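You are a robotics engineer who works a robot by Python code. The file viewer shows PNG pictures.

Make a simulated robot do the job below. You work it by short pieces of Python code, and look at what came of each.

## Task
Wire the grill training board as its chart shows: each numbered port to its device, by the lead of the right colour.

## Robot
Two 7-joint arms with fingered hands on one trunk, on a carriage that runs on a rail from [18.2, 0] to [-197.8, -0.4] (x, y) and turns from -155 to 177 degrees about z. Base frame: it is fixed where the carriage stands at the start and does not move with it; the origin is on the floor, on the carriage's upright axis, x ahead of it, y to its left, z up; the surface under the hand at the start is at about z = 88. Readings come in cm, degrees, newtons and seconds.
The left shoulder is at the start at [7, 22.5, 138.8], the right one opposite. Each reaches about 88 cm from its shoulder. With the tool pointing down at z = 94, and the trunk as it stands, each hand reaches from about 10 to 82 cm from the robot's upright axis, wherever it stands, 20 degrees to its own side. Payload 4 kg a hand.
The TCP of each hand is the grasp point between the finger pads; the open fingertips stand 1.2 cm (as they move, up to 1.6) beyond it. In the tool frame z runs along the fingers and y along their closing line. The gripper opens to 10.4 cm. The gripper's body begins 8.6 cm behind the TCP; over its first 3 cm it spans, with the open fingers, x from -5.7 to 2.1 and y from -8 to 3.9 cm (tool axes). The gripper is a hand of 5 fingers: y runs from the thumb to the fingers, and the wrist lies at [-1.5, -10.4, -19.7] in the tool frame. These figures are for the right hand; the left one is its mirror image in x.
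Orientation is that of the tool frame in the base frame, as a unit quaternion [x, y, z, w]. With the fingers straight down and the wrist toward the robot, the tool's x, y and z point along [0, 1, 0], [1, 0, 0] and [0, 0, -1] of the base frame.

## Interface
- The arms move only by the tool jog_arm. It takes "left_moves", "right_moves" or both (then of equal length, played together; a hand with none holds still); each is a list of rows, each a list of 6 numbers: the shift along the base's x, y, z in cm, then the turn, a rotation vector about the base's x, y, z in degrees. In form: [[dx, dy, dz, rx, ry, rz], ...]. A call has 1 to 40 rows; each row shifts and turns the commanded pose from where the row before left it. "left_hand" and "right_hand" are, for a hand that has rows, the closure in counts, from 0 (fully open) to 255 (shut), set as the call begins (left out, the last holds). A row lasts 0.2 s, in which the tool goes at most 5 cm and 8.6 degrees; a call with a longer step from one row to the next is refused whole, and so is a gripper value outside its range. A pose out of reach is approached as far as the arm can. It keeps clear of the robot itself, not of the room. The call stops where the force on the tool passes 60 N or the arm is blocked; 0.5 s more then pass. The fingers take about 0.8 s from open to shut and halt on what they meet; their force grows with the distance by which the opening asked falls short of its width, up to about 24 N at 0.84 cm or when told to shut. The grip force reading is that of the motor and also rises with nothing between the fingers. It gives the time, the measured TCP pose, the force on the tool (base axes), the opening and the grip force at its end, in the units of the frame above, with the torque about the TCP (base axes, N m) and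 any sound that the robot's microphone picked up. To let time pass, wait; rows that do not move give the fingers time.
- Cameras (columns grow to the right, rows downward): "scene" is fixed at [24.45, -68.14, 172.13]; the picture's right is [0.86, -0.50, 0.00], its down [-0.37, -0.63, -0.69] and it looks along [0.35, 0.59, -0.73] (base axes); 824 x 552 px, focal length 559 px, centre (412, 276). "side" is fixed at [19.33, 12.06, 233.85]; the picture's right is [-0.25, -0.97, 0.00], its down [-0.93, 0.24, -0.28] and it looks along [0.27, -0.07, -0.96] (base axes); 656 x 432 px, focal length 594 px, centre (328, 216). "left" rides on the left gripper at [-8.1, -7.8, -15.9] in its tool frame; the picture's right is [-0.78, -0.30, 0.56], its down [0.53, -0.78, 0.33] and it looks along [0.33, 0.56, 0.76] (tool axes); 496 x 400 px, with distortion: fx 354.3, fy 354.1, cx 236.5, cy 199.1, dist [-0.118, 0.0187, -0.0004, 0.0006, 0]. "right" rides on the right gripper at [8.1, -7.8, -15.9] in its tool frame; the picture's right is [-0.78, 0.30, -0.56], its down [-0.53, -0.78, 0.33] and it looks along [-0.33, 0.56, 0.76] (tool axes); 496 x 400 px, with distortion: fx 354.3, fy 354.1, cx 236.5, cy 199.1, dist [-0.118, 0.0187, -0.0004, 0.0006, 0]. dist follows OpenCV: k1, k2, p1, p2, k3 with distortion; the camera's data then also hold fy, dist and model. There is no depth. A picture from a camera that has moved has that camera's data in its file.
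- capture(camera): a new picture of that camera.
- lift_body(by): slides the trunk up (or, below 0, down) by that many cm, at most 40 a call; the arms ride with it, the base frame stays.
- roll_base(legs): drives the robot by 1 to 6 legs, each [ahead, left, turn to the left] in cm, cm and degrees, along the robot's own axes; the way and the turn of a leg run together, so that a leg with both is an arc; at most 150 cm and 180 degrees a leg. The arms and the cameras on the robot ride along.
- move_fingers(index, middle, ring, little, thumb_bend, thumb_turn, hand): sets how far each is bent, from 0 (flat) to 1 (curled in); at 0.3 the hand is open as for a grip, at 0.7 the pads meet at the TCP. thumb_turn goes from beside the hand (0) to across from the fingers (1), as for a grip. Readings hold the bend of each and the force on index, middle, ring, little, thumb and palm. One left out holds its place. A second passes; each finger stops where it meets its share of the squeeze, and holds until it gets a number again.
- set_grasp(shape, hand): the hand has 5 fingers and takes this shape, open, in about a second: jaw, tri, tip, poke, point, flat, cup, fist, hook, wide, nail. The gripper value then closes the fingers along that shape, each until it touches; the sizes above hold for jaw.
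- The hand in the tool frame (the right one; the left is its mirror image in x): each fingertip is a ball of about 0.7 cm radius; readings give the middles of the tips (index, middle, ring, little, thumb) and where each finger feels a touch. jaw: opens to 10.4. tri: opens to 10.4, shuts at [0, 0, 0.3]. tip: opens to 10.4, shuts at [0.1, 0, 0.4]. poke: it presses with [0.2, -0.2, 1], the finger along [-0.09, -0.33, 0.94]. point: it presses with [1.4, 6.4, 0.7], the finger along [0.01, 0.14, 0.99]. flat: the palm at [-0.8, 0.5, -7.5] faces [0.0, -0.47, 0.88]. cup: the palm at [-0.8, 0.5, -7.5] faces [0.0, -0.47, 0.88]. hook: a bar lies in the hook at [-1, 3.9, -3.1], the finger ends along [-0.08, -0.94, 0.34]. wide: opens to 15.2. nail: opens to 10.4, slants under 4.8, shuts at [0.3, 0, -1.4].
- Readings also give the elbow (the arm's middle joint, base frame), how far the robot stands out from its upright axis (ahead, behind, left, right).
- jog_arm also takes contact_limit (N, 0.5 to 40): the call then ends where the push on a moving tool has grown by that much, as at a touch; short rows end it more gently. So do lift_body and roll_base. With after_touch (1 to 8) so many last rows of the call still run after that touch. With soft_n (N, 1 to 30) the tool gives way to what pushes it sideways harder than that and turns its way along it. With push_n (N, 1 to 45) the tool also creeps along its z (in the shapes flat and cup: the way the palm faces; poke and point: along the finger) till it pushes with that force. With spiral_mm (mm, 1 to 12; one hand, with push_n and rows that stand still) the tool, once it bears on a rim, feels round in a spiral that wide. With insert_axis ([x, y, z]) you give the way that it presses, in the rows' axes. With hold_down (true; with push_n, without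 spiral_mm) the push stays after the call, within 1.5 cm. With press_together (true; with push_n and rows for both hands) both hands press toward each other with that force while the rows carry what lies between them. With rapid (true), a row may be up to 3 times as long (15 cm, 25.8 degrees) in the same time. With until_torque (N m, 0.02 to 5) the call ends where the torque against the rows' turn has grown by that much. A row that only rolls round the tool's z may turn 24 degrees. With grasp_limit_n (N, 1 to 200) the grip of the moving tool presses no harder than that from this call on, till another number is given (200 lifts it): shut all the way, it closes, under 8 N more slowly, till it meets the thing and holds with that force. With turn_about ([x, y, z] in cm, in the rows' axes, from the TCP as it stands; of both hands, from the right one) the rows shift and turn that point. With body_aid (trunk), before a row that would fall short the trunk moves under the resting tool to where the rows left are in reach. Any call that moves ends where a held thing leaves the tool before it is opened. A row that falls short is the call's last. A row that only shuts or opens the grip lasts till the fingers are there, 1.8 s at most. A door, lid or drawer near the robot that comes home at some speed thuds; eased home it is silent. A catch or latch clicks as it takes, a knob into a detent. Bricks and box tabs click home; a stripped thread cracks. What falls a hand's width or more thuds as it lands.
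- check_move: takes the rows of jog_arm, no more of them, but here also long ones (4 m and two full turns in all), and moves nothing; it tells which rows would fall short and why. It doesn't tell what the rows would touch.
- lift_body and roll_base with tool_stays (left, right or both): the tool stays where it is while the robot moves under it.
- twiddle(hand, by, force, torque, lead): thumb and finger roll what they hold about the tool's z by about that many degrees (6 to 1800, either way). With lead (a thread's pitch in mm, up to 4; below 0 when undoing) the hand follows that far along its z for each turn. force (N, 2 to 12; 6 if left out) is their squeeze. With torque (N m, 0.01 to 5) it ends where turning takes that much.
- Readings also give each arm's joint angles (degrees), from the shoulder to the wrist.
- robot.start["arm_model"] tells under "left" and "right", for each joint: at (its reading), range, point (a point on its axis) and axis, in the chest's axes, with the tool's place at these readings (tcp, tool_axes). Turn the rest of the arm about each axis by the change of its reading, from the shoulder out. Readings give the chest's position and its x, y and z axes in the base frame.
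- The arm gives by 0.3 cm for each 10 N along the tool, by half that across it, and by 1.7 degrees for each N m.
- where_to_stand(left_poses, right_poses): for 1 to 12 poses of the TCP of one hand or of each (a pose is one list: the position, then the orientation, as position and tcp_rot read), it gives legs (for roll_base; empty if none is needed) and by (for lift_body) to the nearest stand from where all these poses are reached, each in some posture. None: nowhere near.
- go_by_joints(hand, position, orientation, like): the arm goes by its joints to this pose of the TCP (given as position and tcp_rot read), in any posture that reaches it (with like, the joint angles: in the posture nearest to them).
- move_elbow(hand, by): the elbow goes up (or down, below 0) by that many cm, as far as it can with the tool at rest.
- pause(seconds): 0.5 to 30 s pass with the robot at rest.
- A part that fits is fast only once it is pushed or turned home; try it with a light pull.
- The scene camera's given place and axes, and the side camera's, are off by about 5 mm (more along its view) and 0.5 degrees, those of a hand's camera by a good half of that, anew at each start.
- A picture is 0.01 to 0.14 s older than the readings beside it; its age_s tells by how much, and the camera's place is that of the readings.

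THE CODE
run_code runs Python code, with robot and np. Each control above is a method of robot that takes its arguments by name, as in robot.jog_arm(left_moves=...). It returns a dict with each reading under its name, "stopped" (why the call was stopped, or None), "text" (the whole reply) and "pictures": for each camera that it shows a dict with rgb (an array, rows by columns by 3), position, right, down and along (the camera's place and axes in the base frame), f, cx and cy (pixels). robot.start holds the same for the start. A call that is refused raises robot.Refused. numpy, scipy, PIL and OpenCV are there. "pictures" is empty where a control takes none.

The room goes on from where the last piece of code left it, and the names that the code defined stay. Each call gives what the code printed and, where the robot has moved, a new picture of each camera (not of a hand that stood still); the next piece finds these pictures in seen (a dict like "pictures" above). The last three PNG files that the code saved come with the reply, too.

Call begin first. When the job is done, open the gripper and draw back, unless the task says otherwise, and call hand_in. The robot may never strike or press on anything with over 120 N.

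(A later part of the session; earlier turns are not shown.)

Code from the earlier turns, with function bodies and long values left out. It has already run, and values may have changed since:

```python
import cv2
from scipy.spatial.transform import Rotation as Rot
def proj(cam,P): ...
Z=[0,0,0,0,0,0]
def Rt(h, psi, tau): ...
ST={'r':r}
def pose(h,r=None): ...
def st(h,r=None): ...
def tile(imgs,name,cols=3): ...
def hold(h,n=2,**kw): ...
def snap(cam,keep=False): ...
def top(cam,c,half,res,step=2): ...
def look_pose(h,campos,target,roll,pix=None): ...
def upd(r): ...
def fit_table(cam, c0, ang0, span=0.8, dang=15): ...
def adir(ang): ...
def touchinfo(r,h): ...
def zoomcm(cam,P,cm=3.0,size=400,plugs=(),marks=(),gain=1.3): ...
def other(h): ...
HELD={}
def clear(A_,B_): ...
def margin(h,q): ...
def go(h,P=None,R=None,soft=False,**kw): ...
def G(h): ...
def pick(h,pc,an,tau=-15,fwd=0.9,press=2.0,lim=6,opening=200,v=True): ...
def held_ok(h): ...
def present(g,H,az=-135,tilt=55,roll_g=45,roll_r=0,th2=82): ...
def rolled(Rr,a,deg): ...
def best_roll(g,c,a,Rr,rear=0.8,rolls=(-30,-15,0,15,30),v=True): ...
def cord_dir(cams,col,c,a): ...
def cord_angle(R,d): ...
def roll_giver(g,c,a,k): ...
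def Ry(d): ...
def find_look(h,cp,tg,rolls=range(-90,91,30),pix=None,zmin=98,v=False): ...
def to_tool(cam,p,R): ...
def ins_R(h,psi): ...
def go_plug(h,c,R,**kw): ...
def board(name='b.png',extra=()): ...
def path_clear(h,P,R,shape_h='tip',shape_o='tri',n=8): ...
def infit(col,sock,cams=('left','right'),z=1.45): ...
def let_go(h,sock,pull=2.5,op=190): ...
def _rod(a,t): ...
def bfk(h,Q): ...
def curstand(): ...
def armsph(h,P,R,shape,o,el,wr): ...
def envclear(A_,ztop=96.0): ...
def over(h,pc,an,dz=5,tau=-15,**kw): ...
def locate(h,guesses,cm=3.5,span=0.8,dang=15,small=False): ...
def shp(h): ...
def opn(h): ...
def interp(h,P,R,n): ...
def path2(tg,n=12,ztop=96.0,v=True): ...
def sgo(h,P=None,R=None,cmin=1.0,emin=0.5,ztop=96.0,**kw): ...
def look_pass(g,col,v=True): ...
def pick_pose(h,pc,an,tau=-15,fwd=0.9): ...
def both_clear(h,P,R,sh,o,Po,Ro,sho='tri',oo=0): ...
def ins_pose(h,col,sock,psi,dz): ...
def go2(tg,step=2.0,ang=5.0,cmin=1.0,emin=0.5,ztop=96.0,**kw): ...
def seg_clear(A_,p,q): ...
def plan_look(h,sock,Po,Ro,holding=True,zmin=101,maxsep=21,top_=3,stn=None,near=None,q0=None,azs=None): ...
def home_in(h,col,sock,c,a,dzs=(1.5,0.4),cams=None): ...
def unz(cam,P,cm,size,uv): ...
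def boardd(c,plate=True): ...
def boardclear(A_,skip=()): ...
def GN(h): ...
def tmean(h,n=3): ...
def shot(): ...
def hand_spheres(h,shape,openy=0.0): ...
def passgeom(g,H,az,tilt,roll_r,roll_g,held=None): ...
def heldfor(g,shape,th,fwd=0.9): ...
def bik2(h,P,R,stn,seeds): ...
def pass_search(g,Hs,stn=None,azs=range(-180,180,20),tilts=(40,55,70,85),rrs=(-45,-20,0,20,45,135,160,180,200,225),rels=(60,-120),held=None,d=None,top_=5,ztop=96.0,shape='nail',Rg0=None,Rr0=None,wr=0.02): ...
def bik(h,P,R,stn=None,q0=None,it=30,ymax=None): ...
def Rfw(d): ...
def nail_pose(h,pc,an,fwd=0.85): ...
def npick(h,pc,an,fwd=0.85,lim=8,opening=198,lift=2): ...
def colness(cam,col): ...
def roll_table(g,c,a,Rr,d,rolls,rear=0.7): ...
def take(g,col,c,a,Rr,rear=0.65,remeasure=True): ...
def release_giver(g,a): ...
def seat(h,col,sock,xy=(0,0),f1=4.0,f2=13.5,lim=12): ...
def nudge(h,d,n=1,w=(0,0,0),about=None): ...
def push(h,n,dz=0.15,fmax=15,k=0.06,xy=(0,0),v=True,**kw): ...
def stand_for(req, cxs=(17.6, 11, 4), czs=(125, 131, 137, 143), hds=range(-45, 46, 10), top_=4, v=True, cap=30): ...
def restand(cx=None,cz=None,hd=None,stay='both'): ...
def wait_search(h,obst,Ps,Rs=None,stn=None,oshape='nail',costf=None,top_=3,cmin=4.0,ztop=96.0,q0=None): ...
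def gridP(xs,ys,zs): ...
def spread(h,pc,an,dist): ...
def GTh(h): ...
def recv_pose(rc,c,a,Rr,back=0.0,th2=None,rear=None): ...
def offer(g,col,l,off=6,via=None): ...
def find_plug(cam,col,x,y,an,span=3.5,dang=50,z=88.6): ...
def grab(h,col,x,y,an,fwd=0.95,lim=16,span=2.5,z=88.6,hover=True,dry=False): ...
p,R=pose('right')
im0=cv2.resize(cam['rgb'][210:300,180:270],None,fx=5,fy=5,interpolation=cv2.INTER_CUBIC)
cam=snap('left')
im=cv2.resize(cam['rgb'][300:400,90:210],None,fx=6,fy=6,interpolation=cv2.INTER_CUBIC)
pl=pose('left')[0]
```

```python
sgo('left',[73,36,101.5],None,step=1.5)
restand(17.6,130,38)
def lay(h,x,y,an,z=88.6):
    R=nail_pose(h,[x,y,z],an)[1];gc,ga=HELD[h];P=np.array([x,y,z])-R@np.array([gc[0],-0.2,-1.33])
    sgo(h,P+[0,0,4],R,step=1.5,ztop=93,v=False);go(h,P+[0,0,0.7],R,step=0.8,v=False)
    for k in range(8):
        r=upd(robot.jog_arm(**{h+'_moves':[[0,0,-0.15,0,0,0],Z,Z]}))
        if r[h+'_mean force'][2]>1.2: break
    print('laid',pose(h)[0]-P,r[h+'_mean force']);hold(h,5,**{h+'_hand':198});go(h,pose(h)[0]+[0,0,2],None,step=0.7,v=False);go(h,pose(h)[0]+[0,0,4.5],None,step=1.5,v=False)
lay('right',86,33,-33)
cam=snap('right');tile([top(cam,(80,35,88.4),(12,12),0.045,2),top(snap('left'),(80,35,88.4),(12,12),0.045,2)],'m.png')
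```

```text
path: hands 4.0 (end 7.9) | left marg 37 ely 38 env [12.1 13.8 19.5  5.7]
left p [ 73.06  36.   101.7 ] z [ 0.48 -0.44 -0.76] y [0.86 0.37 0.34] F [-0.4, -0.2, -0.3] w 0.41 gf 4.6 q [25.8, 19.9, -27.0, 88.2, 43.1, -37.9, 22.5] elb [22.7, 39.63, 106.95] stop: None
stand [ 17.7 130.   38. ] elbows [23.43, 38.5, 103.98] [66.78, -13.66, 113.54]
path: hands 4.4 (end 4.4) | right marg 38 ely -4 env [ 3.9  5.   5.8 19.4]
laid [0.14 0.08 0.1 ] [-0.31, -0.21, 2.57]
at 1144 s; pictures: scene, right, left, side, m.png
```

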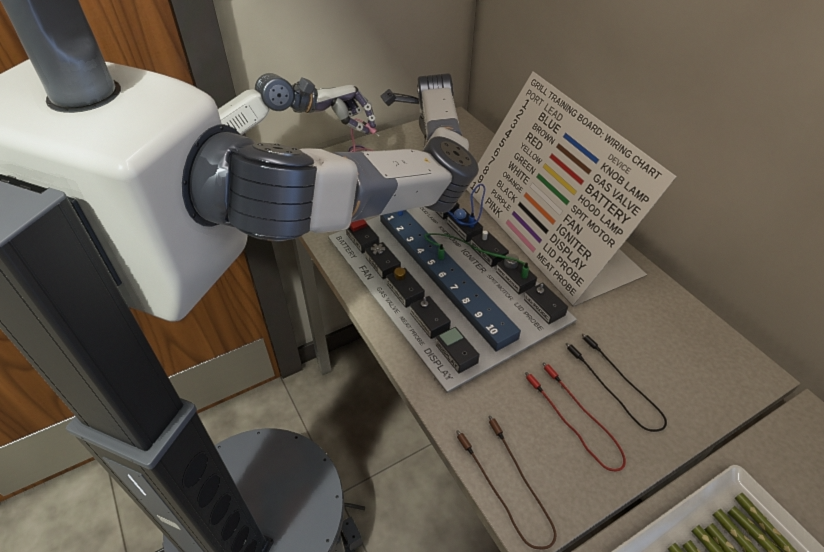

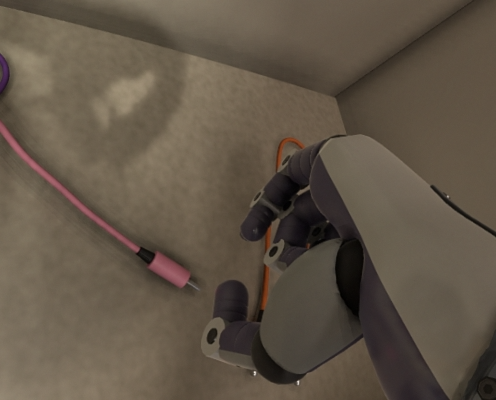

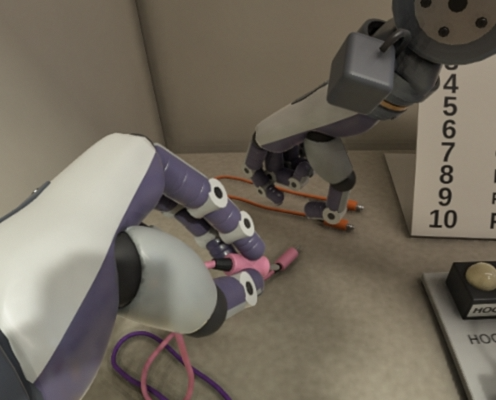

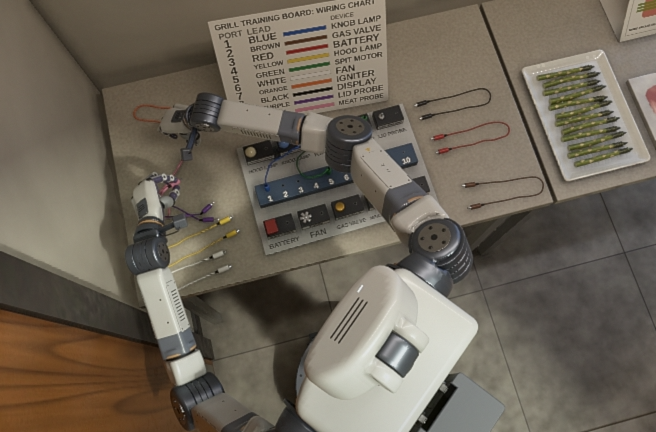

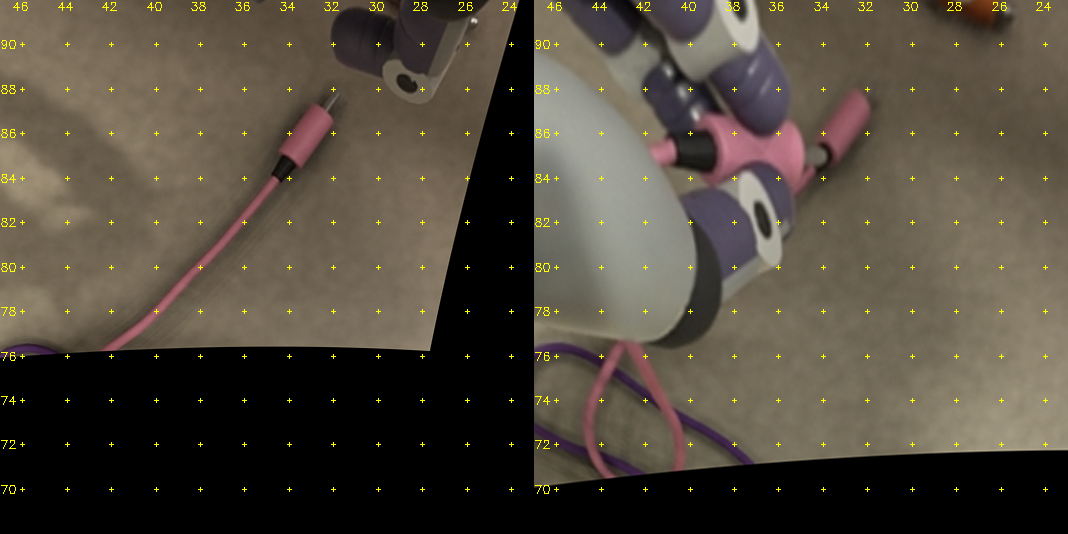

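```python
def view(h,tg,cands,rolls=range(-120,121,30),cmin=3.0,top_=2,pixs=((135,170),(110,260))):
    tg=np.array(tg,float);L=[look_pose(h,np.array(cp,float),tg,roll,pix=px if h=='right' else (473-px[0],px[1]))+(cp,) for cp in cands for roll in rolls for px in pixs]
    k=bik(h,[l[0] for l in L],[l[1] for l in L],it=40);o=other(h);ob=bik(o,*pose(o),it=6);B_=armsph(o,*pose(o),shp(o),opn(o),ob['el'][0],ob['wr'][0]);out=[];p0,R0=pose(h)
    for i,l in enumerate(L):
        if k['err'][i]>0.1 or k['marg'][i]<12 or (h=='left' and k['el'][i][1]>39.3): continue
        A_=armsph(h,l[0],l[1],shp(h),opn(h),k['el'][i],k['wr'][i]);ec=min(envclear(A_));cl=clear(A_,B_)
        if ec<2.5 or cl<cmin: continue
        oc=seg_clear(B_,tg,np.array(l[2],float))
        out.append((0.02*np.degrees(Rot.from_matrix(l[1]@R0.T).magnitude())+0.1*np.linalg.norm(tg-l[2])+max(0,4-oc)+0.1*max(0,25-k['marg'][i]),l[0],l[1],l[2],oc,cl))
    out.sort(key=lambda x:x[0])
    for x in out[:top_]: print('%.1f'%x[0],x[1].round(1),x[3],'occ %.1f clr %.1f'%x[4:])
    return out
v=view('right',[70,38,88.5],gridP((60,68,76,84),(8,14,20),(108,114,120)))
sgo('right',pose('right')[0]+[0,-8,6],None)
sgo('right',v[0][1],v[0][2])
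cam=snap('right');tile([top(cam,(72,38,88.3),(10,14),0.03,2)],'m.png')
```

```text
3.4 [75.3 31.2 94.3] (68, 20, 108) occ 6.3 clr 4.0
3.6 [78.3 31.  92.5] (76, 20, 108) occ 5.6 clr 4.6
path: hands 5.7 (end 14.5) | right marg 46 ely -5 env [ 6.5  5.2  5.1 18.7]
right p [87.25 24.36 99.55] z [ 0. -0. -1.] y [ 0.54  0.84 -0.  ] F [0.2, 0.3, 0.4] w 2.44 gf 0.1 q [61.8, 38.7, -60.1, 74.7, 58.8, -58.4, 12.1] elb [68.81, -13.85, 117.53] stop: None
path: hands 4.0 (end 4.0) | right marg 57 ely -14 env [ 5.9  3.1  4.9 22.5]
right p [75.38 31.22 94.46] z [-0.22  0.55 -0.81] y [0.58 0.74 0.35] F [-0.5, 0.0, 0.4] w 2.44 gf 0.1 q [38.5, 38.0, -51.9, 84.6, 67.6, -23.8, 14.7] elb [63.52, -17.56, 109.09] stop: None
at 1148 s; pictures: scene, right, side, m.png
```

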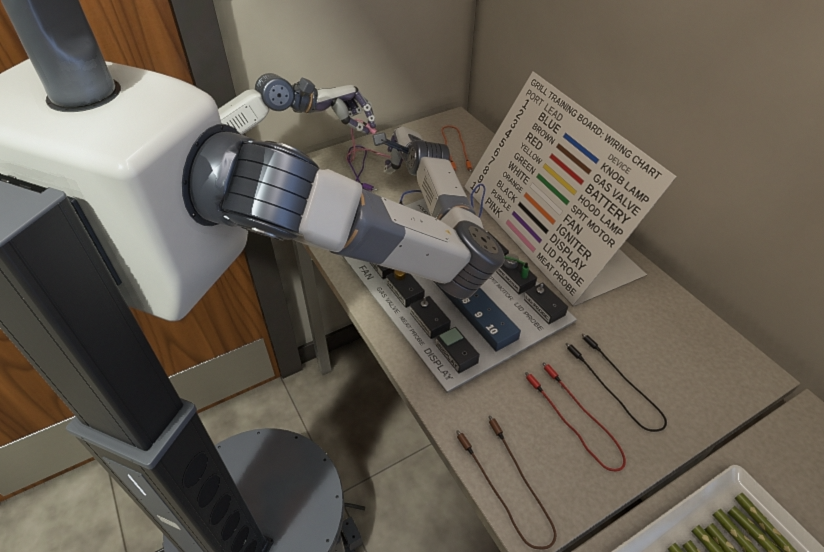

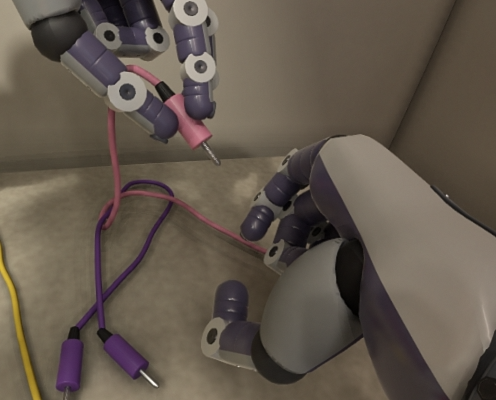

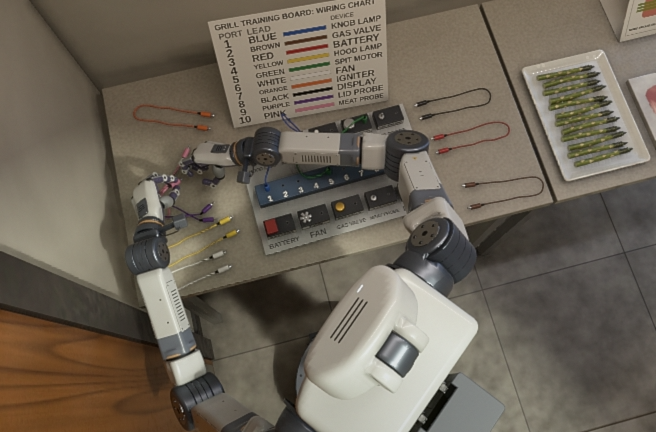

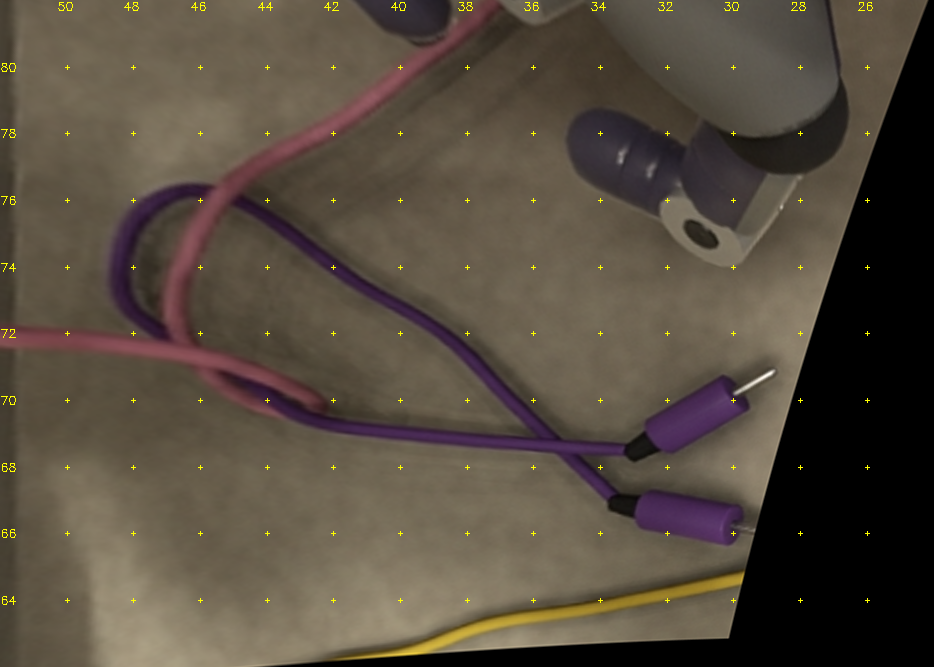

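```python
sgo('right',[80,20,104],None);sgo('right',[78,4,108],Rfw(15)@Rt('right',45,0))
gc,ga=HELD['left'];R=pose('left')[1]
P=np.array([76.5,26,90.0])-R@gc
sgo('left',P+[0,0,4],R,step=1.5,ztop=93)
go('left',P+[0,0,0.3],R,step=0.7,v=False)
for k in range(10):
    r=upd(robot.jog_arm(left_moves=[[0,0,-0.15,0,0,0],Z,Z]))
    if r['left_mean force'][2]>0.9: break
print(pose('left')[0]-P,touchinfo(r,'left'))
r=hold('left',5,left_hand=185);print(touchinfo(r,'left'))
r=upd(robot.jog_arm(left_moves=[[-0.1,-0.25,0.7,0,0,0]]*10,contact_limit=4));st('left')
tile([top(snap('left'),(76,32,88.3),(12,14),0.045,2),top(snap('side'),(76,32,88.3),(12,14),0.045,2)],'m.png')
```

```text
path: hands 4.0 (end 15.1) | right marg 47 ely -18 env [ 6.   3.1 10.  22.5]
right p [ 79.78  20.11 103.93] z [-0.22  0.55 -0.81] y [0.57 0.74 0.35] F [-0.2, -0.2, -0.5] w 2.44 gf 0.1 q [38.8, 58.1, -45.5, 96.3, 89.7, -29.5, 4.8] elb [64.57, -27.51, 115.79] stop: None
path: hands 14.9 (end 25.3) | right marg 14 ely -27 env [15.5  7.5 10.4 33.6]
right p [ 78.05   3.95 108.16] z [ 0.26  0.   -0.97] y [0.69 0.7  0.19] F [-0.6, 1.6, -0.5] w 2.44 gf 0.1 q [38.8, 80.2, -44.4, 130.1, 40.0, -61.8, 46.3] elb [62.02, -36.14, 125.18] stop: None
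path: hands 19.0 (end 19.0) | left marg 23 ely 38 env [ 5.1  6.5 13.2  5.8]
left p [76.45 26.86 94.74] z [ 0.48 -0.44 -0.76] y [0.87 0.37 0.33] F [0.1, 0.8, 0.5] w 0.27 gf 3.7 q [32.7, -0.3, -40.9, 73.6, 31.2, -33.7, 26.6] elb [25.8, 32.86, 102.22] stop: None
[-0.22 -0.03 -0.43] {'left_mean force': [0.03, 0.35, 1.26], 'left_finger forces': [4.5, 6.0, 0.1, 0.0, 6.5, 0.0], 'left_touch': [[-0.59, 0.2, 0.49], [0.49, 0.52, 0.45], None, None, [0.09, -0.59, 0.39]]}
{'left_mean force': [0.08, 0.07, 0.51], 'left_finger forces': [0.0, 0.1, 0.0, 0.0, 0.0, 0.0]}
left p [75.19 24.28 96.99] z [ 0.48 -0.44 -0.76] y [0.87 0.37 0.33] F [-0.2, -0.5, 0.5] w 2.83 gf 0.0 q [29.5, -2.1, -39.3, 81.2, 24.5, -39.7, 30.2] elb [24.94, 31.04, 101.08] stop: None
at 1171 s; pictures: scene, right, left, side, m.png
```

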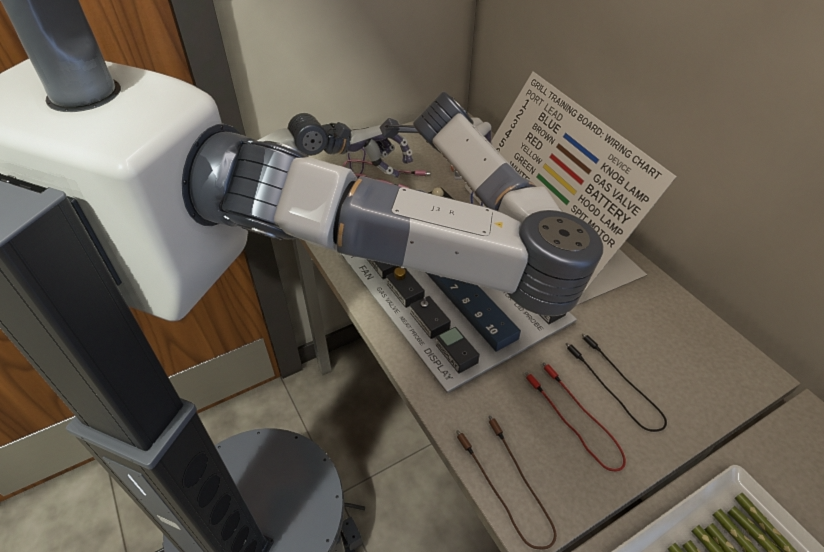

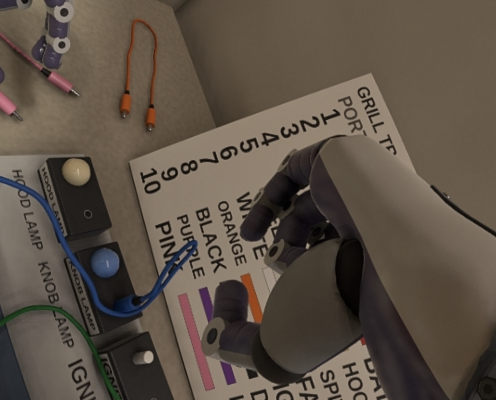

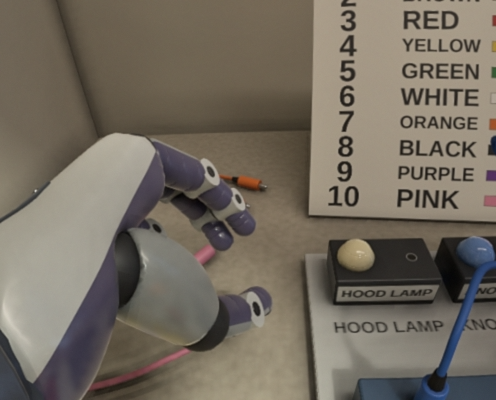

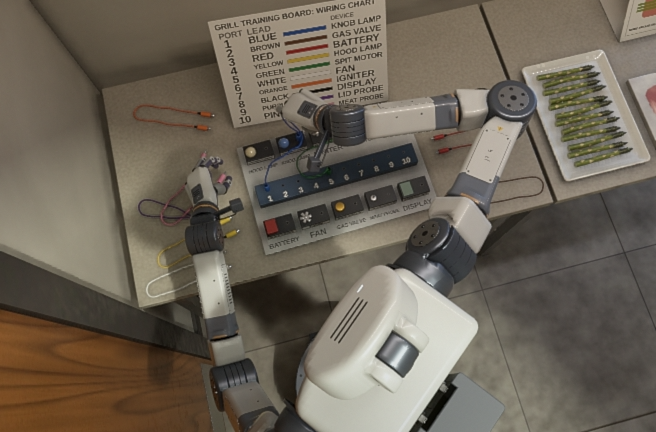

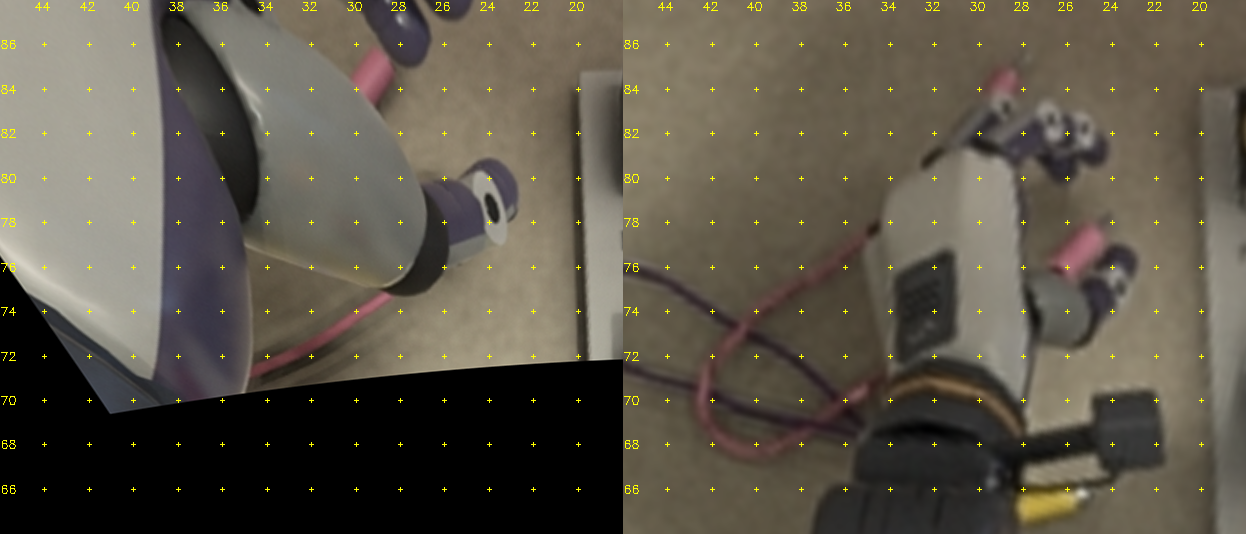

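```python
sgo('left',[72,30,104],None,v=False)
PARKL=(np.array([56,41,104.]),Rfw(20)@Rt('left',-10,-10))
sgo('left',*PARKL)
upd(robot.set_grasp(shape='tip',hand='right'));hold('right',3,right_hand=207)
sgo('right',[77,26,99],Rt('right',35,0))
cam=snap('right');tile([top(cam,(74,34,88.3),(13,14),0.03,2)],'m.png')
```

```text
path: hands 15.7 (end 19.5) | left marg 21 ely 38 env [ 7.2  3.5 13.8  7.2]
path: hands 19.5 (end 26.3) | left marg 23 ely 39 env [14.2 11.5 21.8  6.7]
left p [ 55.89  41.   103.88] z [ 0.31  0.17 -0.94] y [0.93 0.18 0.34] F [0.0, 0.9, 0.0] w 2.83 gf 0.1 q [23.1, 21.5, -29.5, 121.4, 15.2, -73.6, 13.7] elb [13.3, 39.74, 101.24] stop: None
path: hands 11.3 (end 11.3) | right marg 14 ely -13 env [ 9.9  3.9 13.1 25.7]
right p [76.81 26.01 98.97] z [-0. -0. -1.] y [ 0.82  0.57 -0.  ] F [-0.5, 0.1, 1.0] w 2.08 gf 0.1 q [51.6, 33.3, -55.3, 96.2, 30.3, -79.9, 52.0] elb [66.36, -12.22, 112.85] stop: None
at 1188 s; pictures: scene, right, left, side, m.png
```

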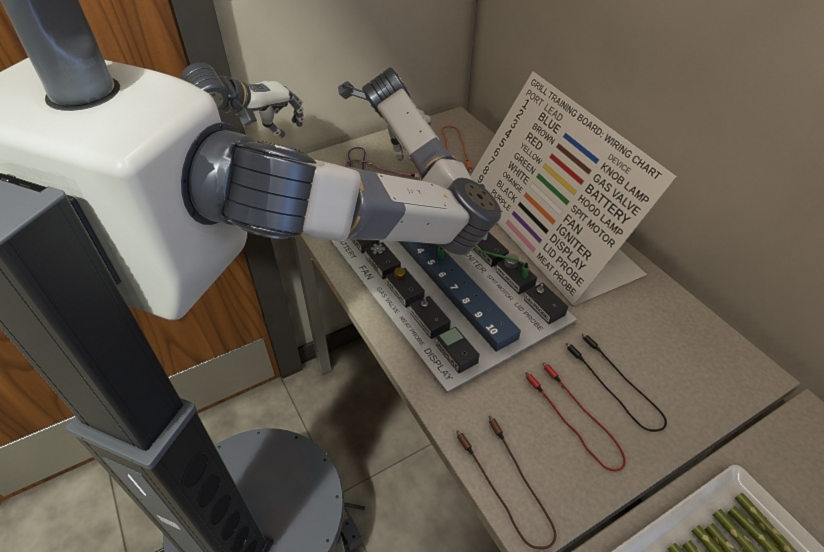

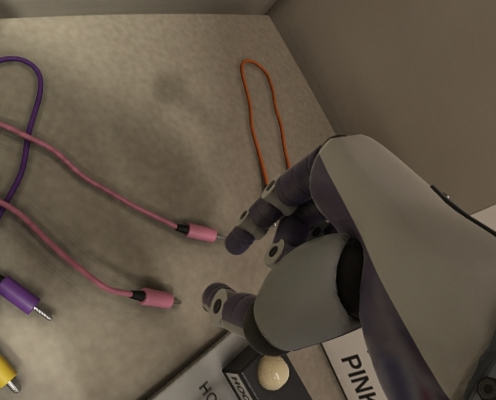

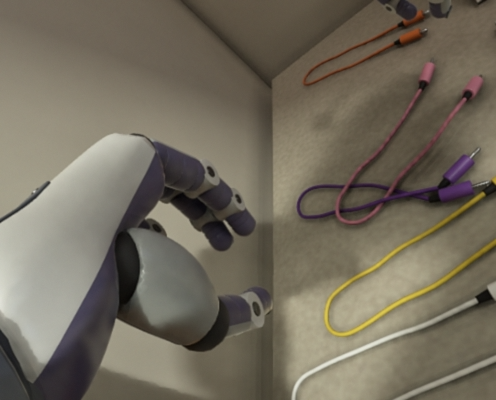

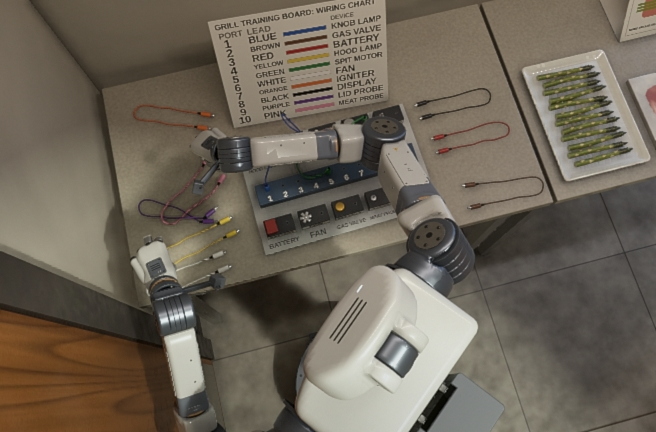

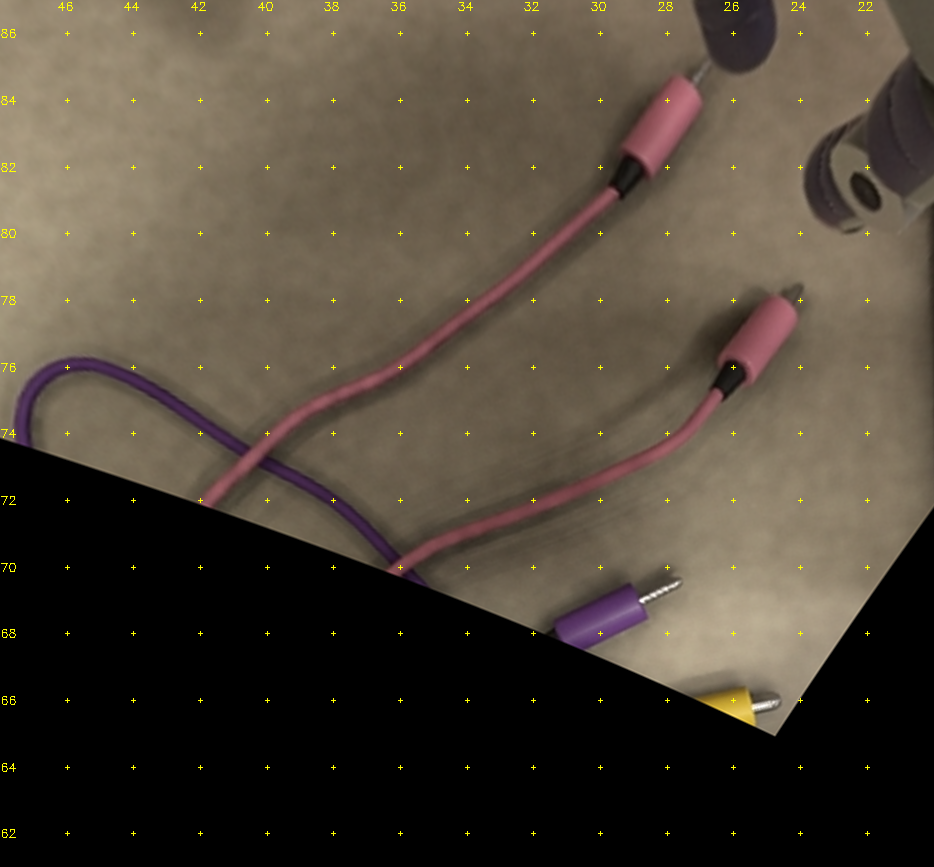

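```python
sgo('right',[70,28,94.5],Rt('right',25,0),ztop=93)
cam=snap('right');out=[]
for g in[(68.5,30,-65),(66.3,31.5,-95),(65.4,27,-76)]:
    c,an,sc=fit_table(cam,np.array([g[0],g[1],88.6]),g[2],0.7,20);out.append((c,an));print(c,an,sc)
tile([zoomcm(cam,out[0][0],5,500,[(c,adir(an),k<2) for k,(c,an) in enumerate(out)]),top(snap('left'),(70,35,88.3),(8,10),0.032,2)],'m.png')
```

```text
path: hands 4.2 (end 4.2) | right marg 27 ely -9 env [ 5.4  7.1 13.3 21.7]
right p [70.1  28.06 94.57] z [ 0.    0.01 -1.  ] y [0.91 0.42 0.01] F [-0.5, -0.5, -0.1] w 2.08 gf 0.0 q [45.8, 25.6, -59.3, 99.2, 16.8, -88.5, 68.6] elb [63.55, -9.24, 108.83] stop: None
[68.25 30.1  88.6 ] -63.94911394694562 251.3262939453125
[66.16 31.   88.6 ] -100.12544767079635 253.8828125
[65.38 26.92 88.6 ] -77.10185137197391 314.8846435546875
at 1189 s; pictures: scene, right, side, m.png
```

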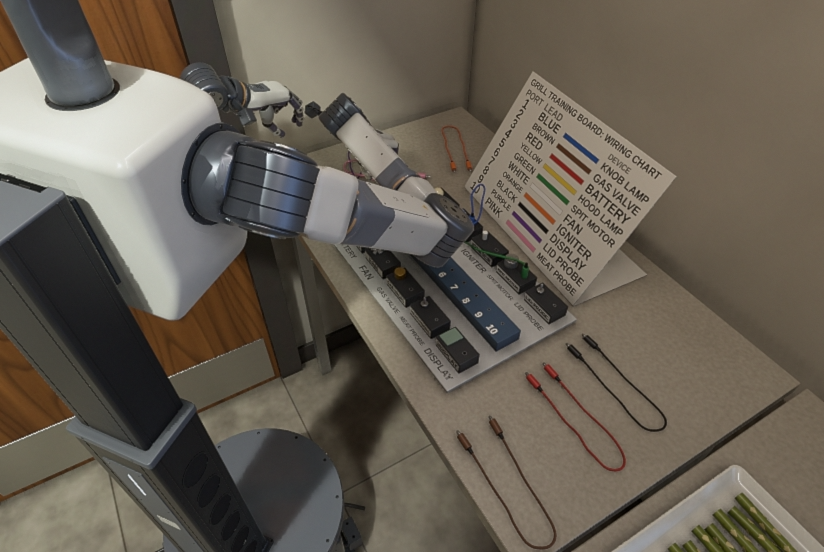

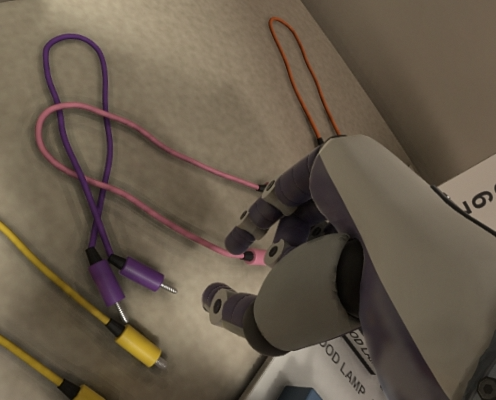

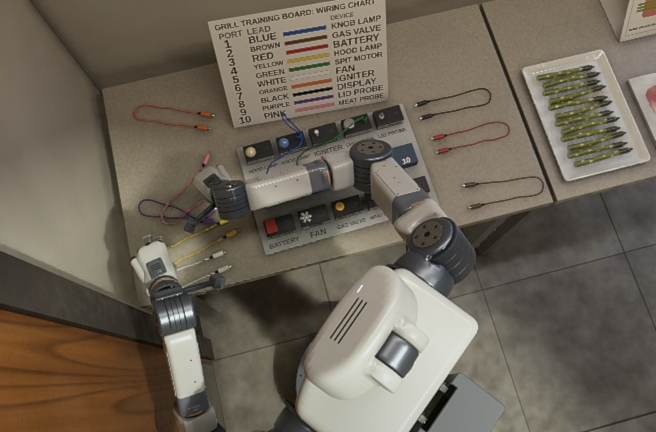

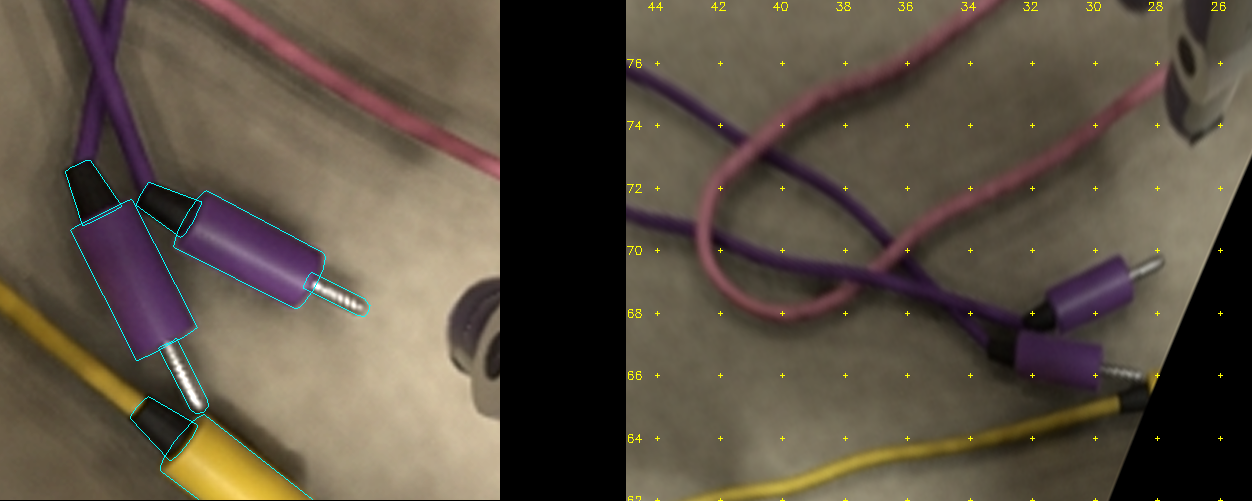

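```python
c,an=out[0]
r=pick('right',c,an+180,tau=0,fwd=-0.75,lim=4,opening=210)
gc,ga=HELD['right'];R=Rt('right',40,0);P=np.array([76.3,31.3,88.6])-R@gc
go('right',pose('right')[0]+[0,0,1.0],None,step=0.5,v=False)
go('right',P+[0,0,3],R,step=1.2,v=False);held_ok('right');go('right',P+[0,0,0.4],R,step=0.7,v=False)
for k in range(6):
    r=upd(robot.jog_arm(right_moves=[[0,0,-0.15,0,0,0],Z,Z]))
    if r['right_mean force'][2]>1.0: break
hold('right',4,right_hand=205);go('right',pose('right')[0]+[0,0,2],None,step=0.7,v=False)
go('right',[73,27,96],Rt('right',30,0),step=1.5,v=False)
tile([top(snap('right'),(74,34,88.3),(12,13),0.03,2)],'m.png')
```

```text
down at [68.84 29.39 89.16] err [ 0.17 -0.08 -0.04] {'right_mean force': [-0.05, 0.09, 3.29], 'right_finger forces': [3.5, 0.0, 0.0, 0.0, 0.0, 0.0], 'right_touch': [[0.29, 1.62, 1.19], None, None, None, None]}
shut 0.81 3.9 {'right_mean force': [1.05, 0.49, 3.92], 'right_finger forces': [7.8, 0.0, 0.1, 0.1, 3.8, 0.0], 'right_touch': [[0.19, 0.96, 0.91], None, None, None, [0.12, -0.6, 0.4]]}
lifted 0.64 3.8 {'right_mean force': [0.03, 0.38, 0.05], 'right_finger forces': [3.6, 0.0, 0.0, 0.1, 3.9, 0.0], 'right_touch': [[0.15, 0.64, 0.62], None, None, None, [0.17, -0.57, 0.49]]} (array([ 0.76, -0.15,  0.81]), array([ 1.  , -0.01,  0.  ]))
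right gf 3.8 touch [[0.06, 0.63, 0.64], None, None, None, [0.02, -0.58, 0.53]]
at 1217 s; pictures: scene, right, side, m.png
```

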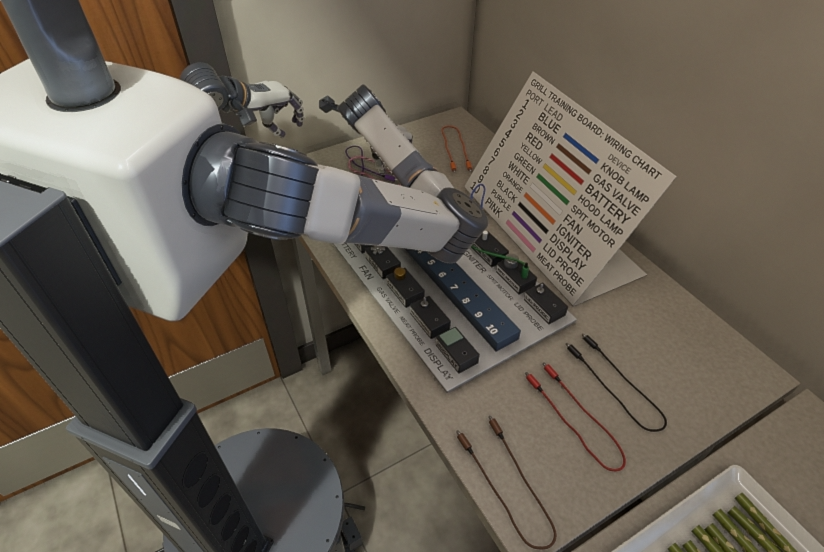

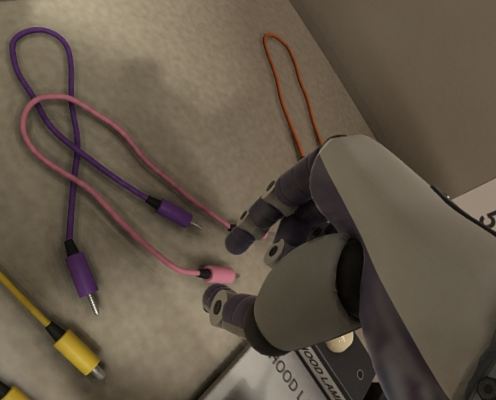

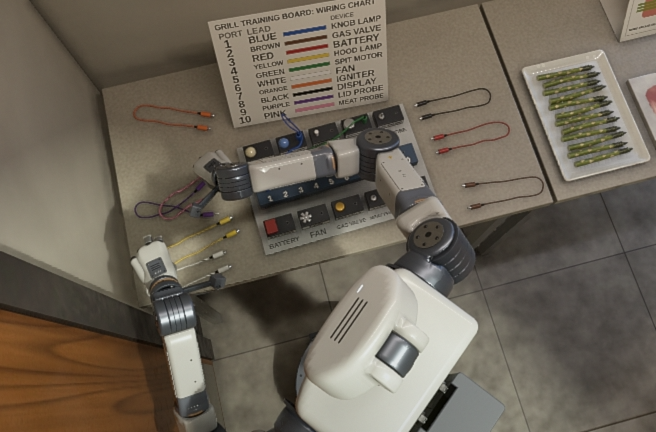

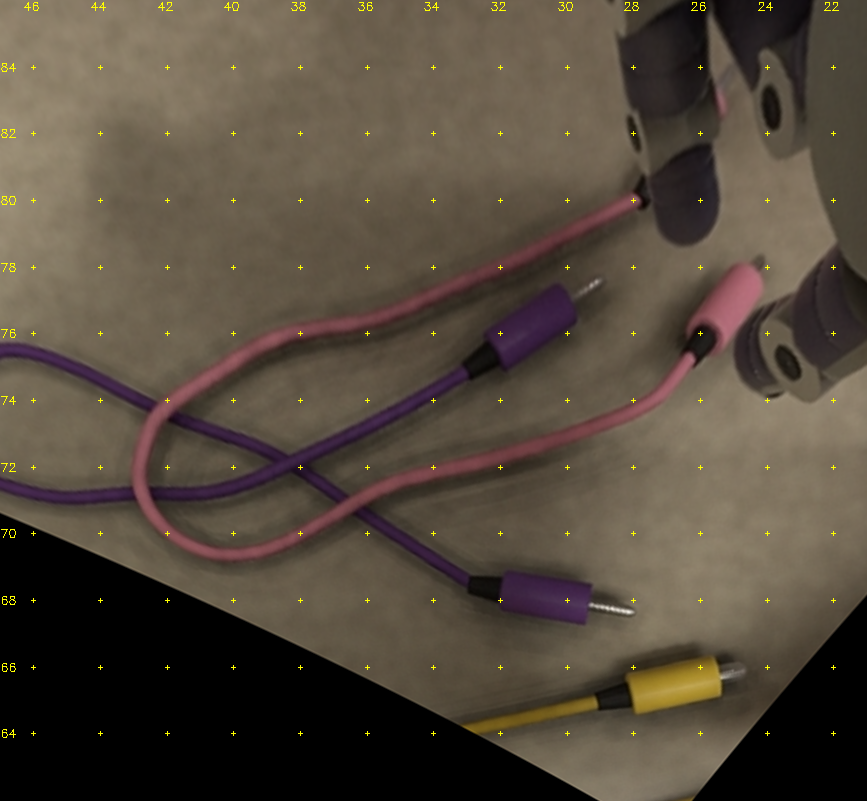

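```python
go('right',[79,27,100],Rt('right',45,0),v=False)
upd(robot.set_grasp(shape='nail',hand='right'));hold('right',4,right_hand=198)
grab('right','pink',81.7,26.4,-38,span=1.5)
```

```text
path: hands 13.7 (end 17.9) | right marg 43 ely -13 env [ 6.5  3.3  5.5 24.9]
plug [81.46 26.35 88.6 ] -35.1 243 [('plate', 0.8), ('hood', 2.87)]
low [ 0.12 -0.08  0.36] {'right_mean force': [-0.58, -0.12, -0.57], 'right_finger forces': [0.0, 0.1, 0.0, 0.0, 0.0, 0.1]}
down [ 0.18 -0.17  0.1 ] {'right_mean force': [0.13, -0.05, 1.21], 'right_finger forces': [2.4, 0.1, 0.0, 0.0, 0.2, 0.0], 'right_touch': [[0.55, 1.43, -0.73], None, None, None, None]}
shut [ 0.15 -0.19  0.13] 0.67 5.4 {'right_mean force': [0.95, 0.73, 3.62], 'right_finger forces': [8.8, 0.0, 0.0, 0.0, 5.7, 0.0], 'right_touch': [[0.43, 0.52, -1.09], None, None, None, [0.28, -1.0, -1.43]]}
lifted 0.36 16.0 {'right_mean force': [0.29, 0.16, 0.06], 'right_finger forces': [16.8, 0.0, 0.1, 0.0, 16.3, 0.0], 'right_touch': [[0.26, 0.33, -1.37], None, None, None, [0.19, -0.99, -1.44]]} (array([ 1.44, -0.18, -1.33]), array([-1.,  0.,  0.]))
at 1234 s; pictures: scene, right, side, m.png
```

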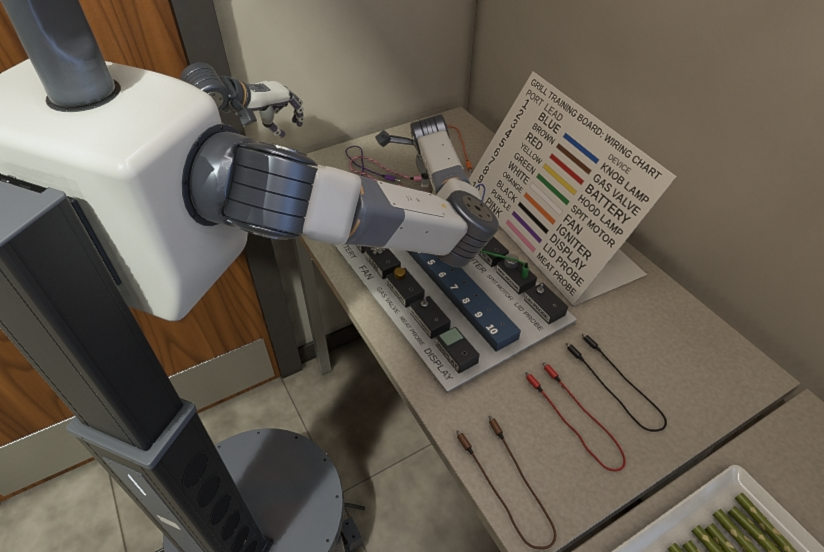

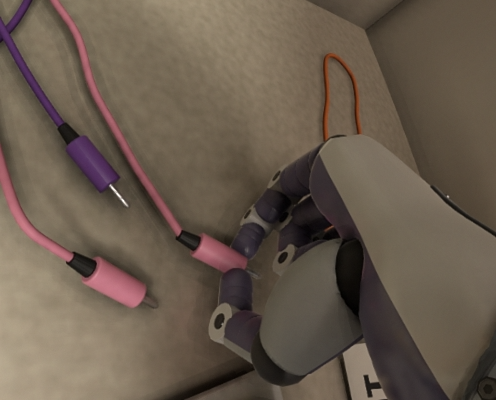

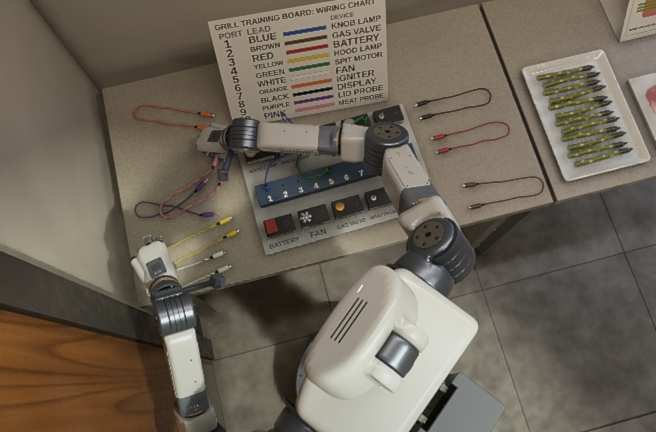

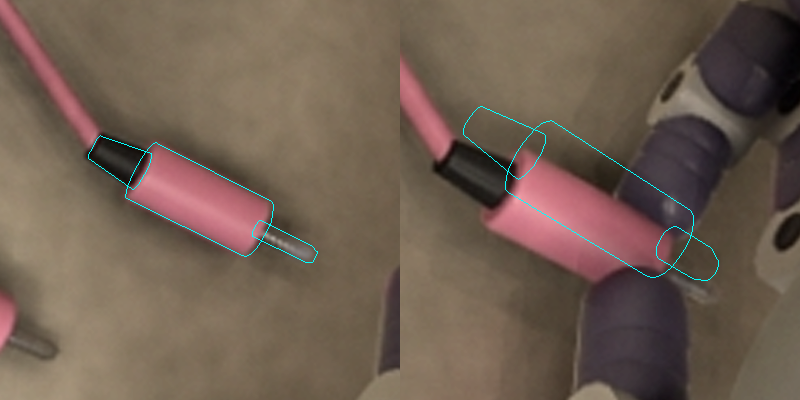

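```python
held_ok('right'); st('left'); st('right'); print(curstand(),shp('left'),shp('right'))
HELD['right']=(np.array([1.35,-0.55,-1.25]),HELD['right'][1])
out=pass_search('right',[(80,30,95.5)],azs=range(-80,-29,10),tilts=(55,62,70),rrs=(10,20,30),rels=(-130,),d=[-0.45,0.8,-0.4],top_=3)
c,a,Rr=offer('right','pink',out[0][1],via=np.zeros(3))
```

```text
right gf 15.6 touch [[0.29, 0.29, -1.27], None, None, None, [0.21, -0.99, -1.43]]
left p [ 55.9   40.93 103.89] z [ 0.31  0.17 -0.94] y [0.93 0.18 0.34] F [0.5, 0.6, 1.0] w 2.83 gf 0.1 q [23.2, 21.4, -29.5, 121.4, 15.3, -73.7, 13.7] elb [13.53, 39.69, 101.42] stop: None
right p [82.66 25.56 88.75] z [ 0.01 -0.   -1.  ] y [0.58 0.82 0.  ] F [-1.0, 0.3, 1.3] w 0.36 gf 15.6 q [48.1, 33.5, -57.0, 75.2, 43.1, -52.1, 20.4] elb [65.34, -12.98, 111.21] stop: None
(np.float64(17.63), np.float64(129.88), np.float64(38.01820395676797)) tri nail
2.3 (array([80. , 30. , 95.5]), -60, 55, 20, 150) marg 26 env 4.7 ley 38 cord -17 far 2.6 rot 59 57 [ 51.  12. -13.  45.  51. -82.  10.] [ 49.   3. -53.  61.  48. -33.  24.]
2.3 (array([80. , 30. , 95.5]), -50, 55, 30, 160) marg 25 env 5.2 ley 37 cord -16 far 2.6 rot 60 57 [ 48.  13. -15.  50.  54. -78.   4.] [ 43.   2. -50.  66.  28. -28.  34.]
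2.4 (array([80. , 30. , 95.5]), -60, 62, 20, 150) marg 26 env 5.2 ley 38 cord -16 far 2.6 rot 54 63 [ 52.  11. -16.  47.  45. -84.  14.] [ 47.   3. -52.  59.  58. -27.  17.]
path: hands 17.3 (end 17.3) | right marg 57 ely -13 env [ 1.4  2.5  4.7 26.3]
path: hands 17.4 (end 24.5) | right marg 43 ely -5 env [ 4.7  3.3  5.3 23.4]
right p [80.15 29.74 93.6 ] z [-0.68  0.18 -0.71] y [ 0.61  0.68 -0.41] F [-0.4, -0.5, 0.6] w 0.36 gf 16.4 q [56.7, 21.1, -42.9, 44.2, 77.5, -71.0, 15.0] elb [65.69, -5.05, 113.69] stop: None
right gf 16.0 touch [[0.3, 0.26, -1.16], None, None, None, [0.2, -0.89, -1.24]]
path: hands 8.8 (end 8.8) | left marg 23 ely 38 env [14.1 17.4 23.2  6.4]
path: hands 4.4 (end 4.4) | left marg 21 ely 37 env [11.2 13.1 18.2  6.9]
left p [ 77.24  32.91 100.84] z [ 0.4  -0.42 -0.82] y [0.91 0.31 0.28] F [-0.6, 0.1, 0.2] w 2.86 gf 0.0 q [41.9, 0.3, -33.8, 71.6, 40.2, -47.7, 16.0] elb [28.72, 35.91, 105.56] stop: None
meas tip [80.95 28.37 94.  ] axis [ 0.41 -0.69 -0.6 ]  [[21.7, 4.9, 3.6], [15.9, 2.9, 2.6]] nref [0, 0] tool [ 1.63 -0.68 -1.13] [-1.    0.03  0.02] gf 15.9
c [79.84 30.22 95.62] cord [-0.21  0.5  -0.84] 2.17 angle to rear 94
-20 clr 0.48 cord 4 64 marg 18 | -10 clr 0.41 cord -7 64 marg 20 | 0 clr 0.34 cord -18 65 marg 21 | 10 clr 0.27 cord -29 66 marg 23 | 20 clr 0.21 cord -39 68 marg 25 |
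at 1246 s; pictures: scene, right, left, side, m.png
```

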